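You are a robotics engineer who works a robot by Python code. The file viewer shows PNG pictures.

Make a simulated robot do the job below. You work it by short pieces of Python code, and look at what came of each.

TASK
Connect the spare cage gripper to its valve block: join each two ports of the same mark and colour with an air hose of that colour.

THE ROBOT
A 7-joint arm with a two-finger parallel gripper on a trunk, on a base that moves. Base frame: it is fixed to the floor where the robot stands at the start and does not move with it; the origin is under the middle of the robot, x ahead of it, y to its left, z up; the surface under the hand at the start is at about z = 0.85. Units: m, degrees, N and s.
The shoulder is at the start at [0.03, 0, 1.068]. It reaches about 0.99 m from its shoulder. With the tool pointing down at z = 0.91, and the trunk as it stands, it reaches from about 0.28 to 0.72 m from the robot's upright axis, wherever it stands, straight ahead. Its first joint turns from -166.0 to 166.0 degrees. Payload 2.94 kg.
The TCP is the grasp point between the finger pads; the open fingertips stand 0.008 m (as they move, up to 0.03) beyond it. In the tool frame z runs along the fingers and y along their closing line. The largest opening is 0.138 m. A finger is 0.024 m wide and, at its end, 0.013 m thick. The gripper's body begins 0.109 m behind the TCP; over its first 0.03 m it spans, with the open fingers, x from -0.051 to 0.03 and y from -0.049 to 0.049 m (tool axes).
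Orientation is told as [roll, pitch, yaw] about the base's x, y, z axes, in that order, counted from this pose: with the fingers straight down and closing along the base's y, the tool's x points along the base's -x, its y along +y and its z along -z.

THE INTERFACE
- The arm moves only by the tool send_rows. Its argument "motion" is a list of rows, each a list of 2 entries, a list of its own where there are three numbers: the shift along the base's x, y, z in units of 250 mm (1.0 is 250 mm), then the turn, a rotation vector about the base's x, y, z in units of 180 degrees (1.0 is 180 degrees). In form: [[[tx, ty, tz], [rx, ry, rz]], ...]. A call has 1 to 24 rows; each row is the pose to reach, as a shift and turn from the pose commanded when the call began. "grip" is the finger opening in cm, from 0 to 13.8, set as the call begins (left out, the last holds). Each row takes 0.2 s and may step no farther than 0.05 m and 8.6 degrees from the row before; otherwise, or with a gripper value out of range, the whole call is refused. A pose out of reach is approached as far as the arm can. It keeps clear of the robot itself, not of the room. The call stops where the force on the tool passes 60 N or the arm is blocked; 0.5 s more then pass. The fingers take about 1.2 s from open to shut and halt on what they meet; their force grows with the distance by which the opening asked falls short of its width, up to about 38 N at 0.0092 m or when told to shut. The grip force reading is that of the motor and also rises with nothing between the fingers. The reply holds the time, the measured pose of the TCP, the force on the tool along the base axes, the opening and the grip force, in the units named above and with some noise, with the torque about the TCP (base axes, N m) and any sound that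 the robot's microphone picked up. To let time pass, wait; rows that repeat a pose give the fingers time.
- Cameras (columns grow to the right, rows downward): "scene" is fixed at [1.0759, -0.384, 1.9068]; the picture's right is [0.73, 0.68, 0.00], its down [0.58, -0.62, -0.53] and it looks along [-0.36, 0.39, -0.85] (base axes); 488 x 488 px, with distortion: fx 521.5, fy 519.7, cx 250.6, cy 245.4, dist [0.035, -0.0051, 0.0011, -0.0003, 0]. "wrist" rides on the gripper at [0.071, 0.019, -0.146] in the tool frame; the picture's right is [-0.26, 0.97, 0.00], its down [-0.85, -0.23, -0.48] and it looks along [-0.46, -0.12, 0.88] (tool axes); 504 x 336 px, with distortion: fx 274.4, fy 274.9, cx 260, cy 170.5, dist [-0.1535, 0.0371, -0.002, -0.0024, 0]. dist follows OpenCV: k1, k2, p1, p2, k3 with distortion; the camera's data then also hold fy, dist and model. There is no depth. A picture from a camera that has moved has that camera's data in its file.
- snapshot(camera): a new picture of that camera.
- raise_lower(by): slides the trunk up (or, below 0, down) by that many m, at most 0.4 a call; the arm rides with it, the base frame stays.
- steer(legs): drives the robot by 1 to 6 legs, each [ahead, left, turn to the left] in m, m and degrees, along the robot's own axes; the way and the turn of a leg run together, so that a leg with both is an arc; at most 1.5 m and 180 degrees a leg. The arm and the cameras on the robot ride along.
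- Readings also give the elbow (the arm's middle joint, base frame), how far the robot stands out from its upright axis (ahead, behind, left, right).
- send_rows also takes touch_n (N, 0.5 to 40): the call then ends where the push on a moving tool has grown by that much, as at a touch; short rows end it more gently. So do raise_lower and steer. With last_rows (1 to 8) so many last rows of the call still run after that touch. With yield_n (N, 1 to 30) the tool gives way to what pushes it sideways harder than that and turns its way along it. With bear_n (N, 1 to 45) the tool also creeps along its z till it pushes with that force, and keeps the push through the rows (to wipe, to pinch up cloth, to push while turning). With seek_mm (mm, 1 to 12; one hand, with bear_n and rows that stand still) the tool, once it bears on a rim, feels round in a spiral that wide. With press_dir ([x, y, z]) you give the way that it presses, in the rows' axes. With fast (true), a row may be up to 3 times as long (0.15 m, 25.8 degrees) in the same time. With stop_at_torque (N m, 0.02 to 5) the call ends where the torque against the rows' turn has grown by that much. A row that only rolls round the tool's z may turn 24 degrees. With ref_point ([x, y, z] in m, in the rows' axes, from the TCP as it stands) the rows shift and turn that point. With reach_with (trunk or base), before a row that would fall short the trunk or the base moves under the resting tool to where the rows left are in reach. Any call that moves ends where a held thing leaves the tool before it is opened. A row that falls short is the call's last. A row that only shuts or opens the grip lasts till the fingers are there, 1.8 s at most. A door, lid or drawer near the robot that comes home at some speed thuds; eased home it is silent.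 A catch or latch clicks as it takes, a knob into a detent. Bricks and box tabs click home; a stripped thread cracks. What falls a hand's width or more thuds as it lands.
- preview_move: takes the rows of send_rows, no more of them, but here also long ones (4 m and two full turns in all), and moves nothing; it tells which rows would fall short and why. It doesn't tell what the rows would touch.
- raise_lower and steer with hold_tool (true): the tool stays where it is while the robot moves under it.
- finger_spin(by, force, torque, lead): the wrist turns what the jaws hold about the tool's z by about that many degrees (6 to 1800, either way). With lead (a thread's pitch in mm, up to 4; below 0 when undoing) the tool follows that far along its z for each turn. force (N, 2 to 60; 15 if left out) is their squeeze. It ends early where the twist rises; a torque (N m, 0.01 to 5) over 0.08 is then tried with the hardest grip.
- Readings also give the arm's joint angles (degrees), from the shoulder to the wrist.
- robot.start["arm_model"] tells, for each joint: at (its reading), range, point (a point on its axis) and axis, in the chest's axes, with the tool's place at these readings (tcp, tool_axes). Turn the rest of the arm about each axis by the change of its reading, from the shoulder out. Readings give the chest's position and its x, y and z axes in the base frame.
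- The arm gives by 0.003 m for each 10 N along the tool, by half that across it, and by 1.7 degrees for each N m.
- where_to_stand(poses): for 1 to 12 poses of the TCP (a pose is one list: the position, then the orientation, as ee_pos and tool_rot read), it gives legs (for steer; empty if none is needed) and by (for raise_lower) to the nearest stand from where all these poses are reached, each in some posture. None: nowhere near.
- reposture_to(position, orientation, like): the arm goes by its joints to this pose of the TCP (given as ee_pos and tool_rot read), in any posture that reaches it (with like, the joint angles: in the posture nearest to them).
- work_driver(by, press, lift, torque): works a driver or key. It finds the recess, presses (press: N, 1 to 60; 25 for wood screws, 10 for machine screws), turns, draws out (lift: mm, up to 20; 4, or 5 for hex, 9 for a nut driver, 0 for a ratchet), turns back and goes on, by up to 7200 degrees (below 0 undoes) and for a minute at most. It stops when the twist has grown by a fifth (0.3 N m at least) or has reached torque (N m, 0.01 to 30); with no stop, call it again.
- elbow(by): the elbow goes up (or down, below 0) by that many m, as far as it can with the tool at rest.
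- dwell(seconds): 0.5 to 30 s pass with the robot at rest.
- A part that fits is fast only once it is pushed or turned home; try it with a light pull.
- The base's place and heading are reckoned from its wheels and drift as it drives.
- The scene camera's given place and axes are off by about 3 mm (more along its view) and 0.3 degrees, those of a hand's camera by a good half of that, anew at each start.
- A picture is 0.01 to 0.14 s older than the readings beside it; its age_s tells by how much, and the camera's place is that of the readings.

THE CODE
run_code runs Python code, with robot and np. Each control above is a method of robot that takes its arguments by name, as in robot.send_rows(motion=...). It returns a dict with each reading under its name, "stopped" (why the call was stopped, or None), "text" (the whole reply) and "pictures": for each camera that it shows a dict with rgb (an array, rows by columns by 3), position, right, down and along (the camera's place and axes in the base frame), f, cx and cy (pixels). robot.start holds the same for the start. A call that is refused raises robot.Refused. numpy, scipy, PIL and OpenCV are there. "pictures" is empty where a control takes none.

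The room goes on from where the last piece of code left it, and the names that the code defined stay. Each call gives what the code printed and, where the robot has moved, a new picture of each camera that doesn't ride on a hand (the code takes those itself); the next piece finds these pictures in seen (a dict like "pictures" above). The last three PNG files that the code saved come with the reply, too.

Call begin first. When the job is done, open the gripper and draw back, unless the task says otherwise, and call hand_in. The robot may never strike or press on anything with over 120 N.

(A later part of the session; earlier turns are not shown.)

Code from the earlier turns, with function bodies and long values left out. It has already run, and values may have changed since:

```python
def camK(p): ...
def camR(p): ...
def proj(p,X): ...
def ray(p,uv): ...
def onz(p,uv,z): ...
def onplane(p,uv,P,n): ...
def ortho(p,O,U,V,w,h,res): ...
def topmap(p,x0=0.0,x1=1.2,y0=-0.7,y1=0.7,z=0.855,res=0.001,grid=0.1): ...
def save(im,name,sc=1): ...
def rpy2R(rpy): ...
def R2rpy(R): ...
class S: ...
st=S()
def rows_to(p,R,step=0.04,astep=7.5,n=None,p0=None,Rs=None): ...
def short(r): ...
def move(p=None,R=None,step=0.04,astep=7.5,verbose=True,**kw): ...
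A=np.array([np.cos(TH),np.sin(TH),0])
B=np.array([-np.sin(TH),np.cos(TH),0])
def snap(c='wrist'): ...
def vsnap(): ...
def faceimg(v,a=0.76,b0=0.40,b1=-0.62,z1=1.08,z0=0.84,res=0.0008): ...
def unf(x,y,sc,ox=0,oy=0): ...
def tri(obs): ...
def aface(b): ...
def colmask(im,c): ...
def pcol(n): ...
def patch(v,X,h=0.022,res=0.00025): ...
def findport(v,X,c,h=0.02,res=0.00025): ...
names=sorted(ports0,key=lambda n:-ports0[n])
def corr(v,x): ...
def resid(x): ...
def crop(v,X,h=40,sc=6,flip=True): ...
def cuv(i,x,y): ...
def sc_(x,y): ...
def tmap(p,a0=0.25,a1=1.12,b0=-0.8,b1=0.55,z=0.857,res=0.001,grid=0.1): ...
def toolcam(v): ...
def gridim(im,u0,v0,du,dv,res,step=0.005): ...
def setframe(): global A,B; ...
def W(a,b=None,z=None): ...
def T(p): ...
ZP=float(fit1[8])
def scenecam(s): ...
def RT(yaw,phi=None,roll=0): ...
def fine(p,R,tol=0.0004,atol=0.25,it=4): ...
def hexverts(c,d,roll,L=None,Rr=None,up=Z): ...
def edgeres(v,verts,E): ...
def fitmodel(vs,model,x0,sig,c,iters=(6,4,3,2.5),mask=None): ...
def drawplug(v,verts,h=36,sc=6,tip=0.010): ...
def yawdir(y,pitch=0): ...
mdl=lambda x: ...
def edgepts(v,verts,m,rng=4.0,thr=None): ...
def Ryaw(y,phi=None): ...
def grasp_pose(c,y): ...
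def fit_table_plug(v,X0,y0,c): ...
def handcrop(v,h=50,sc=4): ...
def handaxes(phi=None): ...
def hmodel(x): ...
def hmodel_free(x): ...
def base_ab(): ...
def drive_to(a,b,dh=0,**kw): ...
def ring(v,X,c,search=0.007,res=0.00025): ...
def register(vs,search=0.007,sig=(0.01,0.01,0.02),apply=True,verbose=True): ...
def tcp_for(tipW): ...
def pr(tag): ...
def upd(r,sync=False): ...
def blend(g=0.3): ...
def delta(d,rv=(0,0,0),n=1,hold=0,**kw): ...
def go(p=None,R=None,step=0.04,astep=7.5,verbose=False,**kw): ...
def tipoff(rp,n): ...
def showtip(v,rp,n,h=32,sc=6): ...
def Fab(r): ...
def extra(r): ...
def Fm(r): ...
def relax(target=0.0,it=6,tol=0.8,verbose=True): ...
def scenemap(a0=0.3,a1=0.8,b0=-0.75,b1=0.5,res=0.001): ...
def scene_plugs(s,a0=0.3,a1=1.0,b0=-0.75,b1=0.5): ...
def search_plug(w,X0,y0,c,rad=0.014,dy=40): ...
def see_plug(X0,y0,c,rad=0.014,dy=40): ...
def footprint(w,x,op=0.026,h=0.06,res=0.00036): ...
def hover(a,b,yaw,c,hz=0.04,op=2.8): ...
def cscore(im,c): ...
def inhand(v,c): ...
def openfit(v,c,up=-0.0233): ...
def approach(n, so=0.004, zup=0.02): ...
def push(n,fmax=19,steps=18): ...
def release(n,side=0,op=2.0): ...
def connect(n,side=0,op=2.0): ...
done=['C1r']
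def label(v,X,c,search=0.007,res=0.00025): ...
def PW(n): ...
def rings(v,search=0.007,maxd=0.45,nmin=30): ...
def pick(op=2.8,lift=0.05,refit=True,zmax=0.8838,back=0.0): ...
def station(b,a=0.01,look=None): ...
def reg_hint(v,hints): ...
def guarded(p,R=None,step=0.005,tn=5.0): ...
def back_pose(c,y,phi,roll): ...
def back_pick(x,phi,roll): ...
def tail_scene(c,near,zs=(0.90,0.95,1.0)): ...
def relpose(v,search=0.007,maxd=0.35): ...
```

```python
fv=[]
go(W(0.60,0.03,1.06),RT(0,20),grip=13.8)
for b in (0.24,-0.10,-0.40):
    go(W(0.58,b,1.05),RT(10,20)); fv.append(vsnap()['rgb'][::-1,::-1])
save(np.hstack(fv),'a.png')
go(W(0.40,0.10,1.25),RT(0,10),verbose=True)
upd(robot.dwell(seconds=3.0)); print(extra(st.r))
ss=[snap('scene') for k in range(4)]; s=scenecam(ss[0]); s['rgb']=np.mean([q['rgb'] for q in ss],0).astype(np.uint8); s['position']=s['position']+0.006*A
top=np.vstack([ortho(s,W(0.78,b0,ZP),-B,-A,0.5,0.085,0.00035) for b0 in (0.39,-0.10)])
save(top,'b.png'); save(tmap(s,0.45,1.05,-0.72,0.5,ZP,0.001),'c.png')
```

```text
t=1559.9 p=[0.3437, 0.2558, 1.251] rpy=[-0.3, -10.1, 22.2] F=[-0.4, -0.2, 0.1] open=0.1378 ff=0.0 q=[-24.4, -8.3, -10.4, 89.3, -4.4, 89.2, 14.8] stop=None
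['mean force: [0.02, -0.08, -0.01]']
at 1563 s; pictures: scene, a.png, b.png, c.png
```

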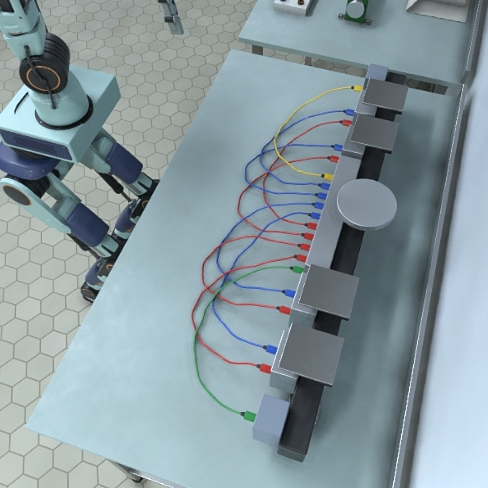

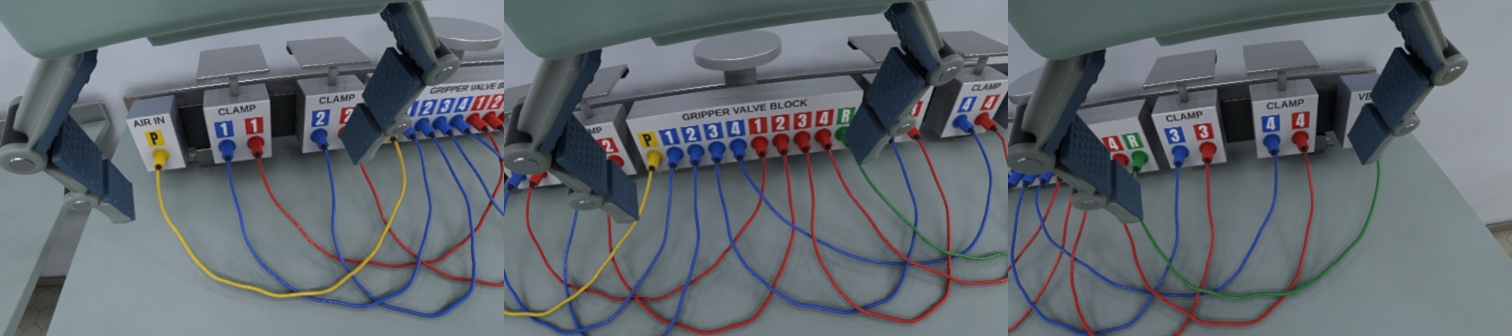

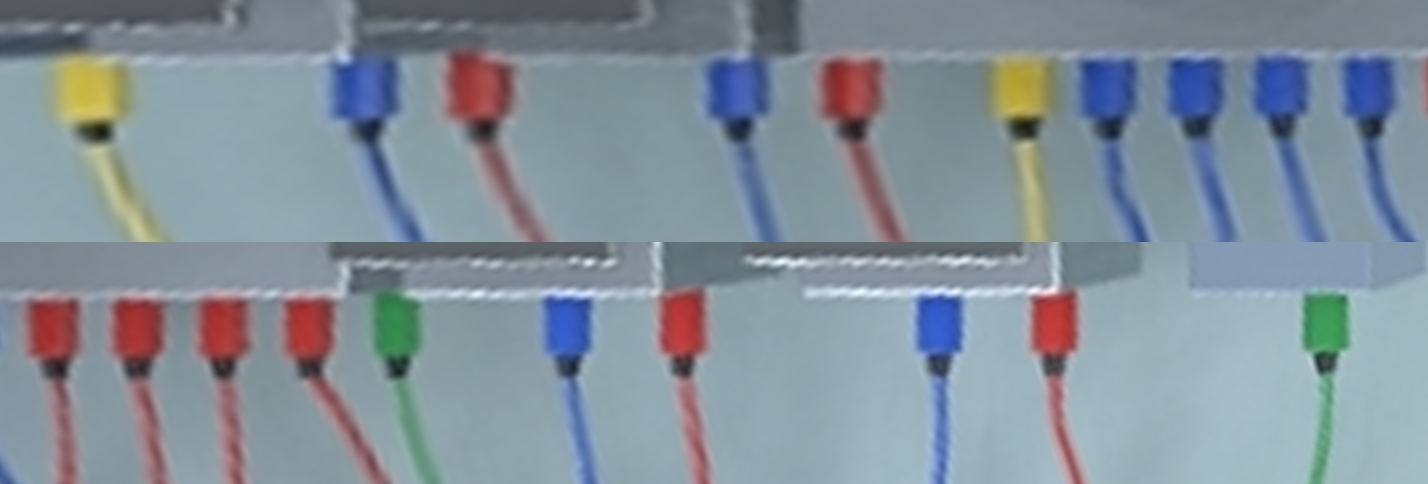

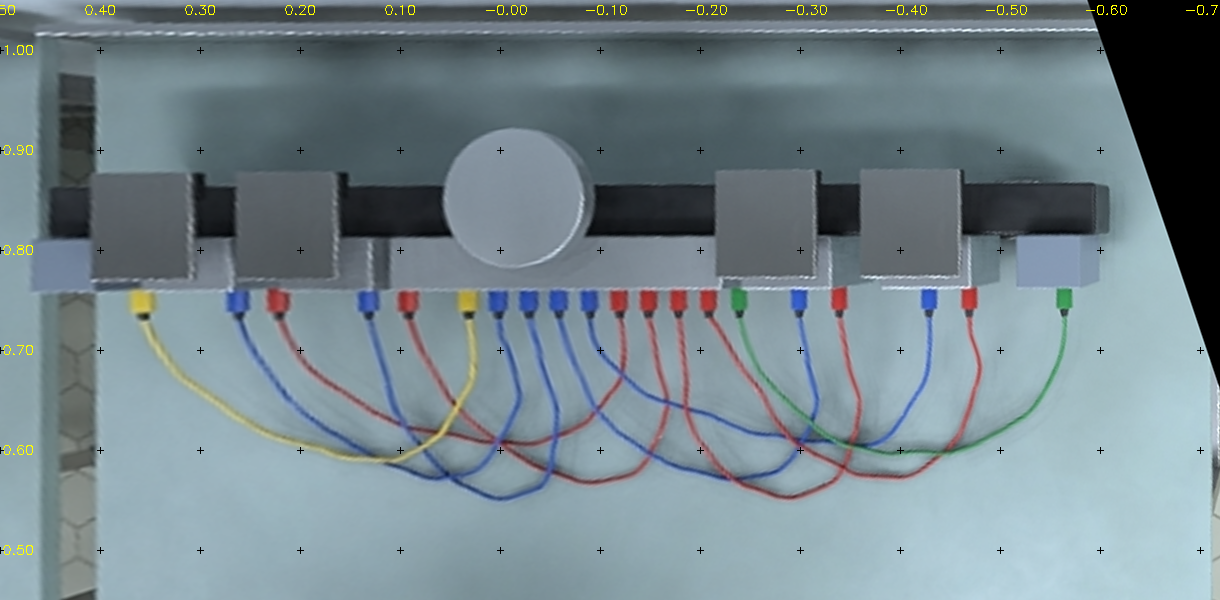

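Request:
hand_in()

```text
Handed in.
```

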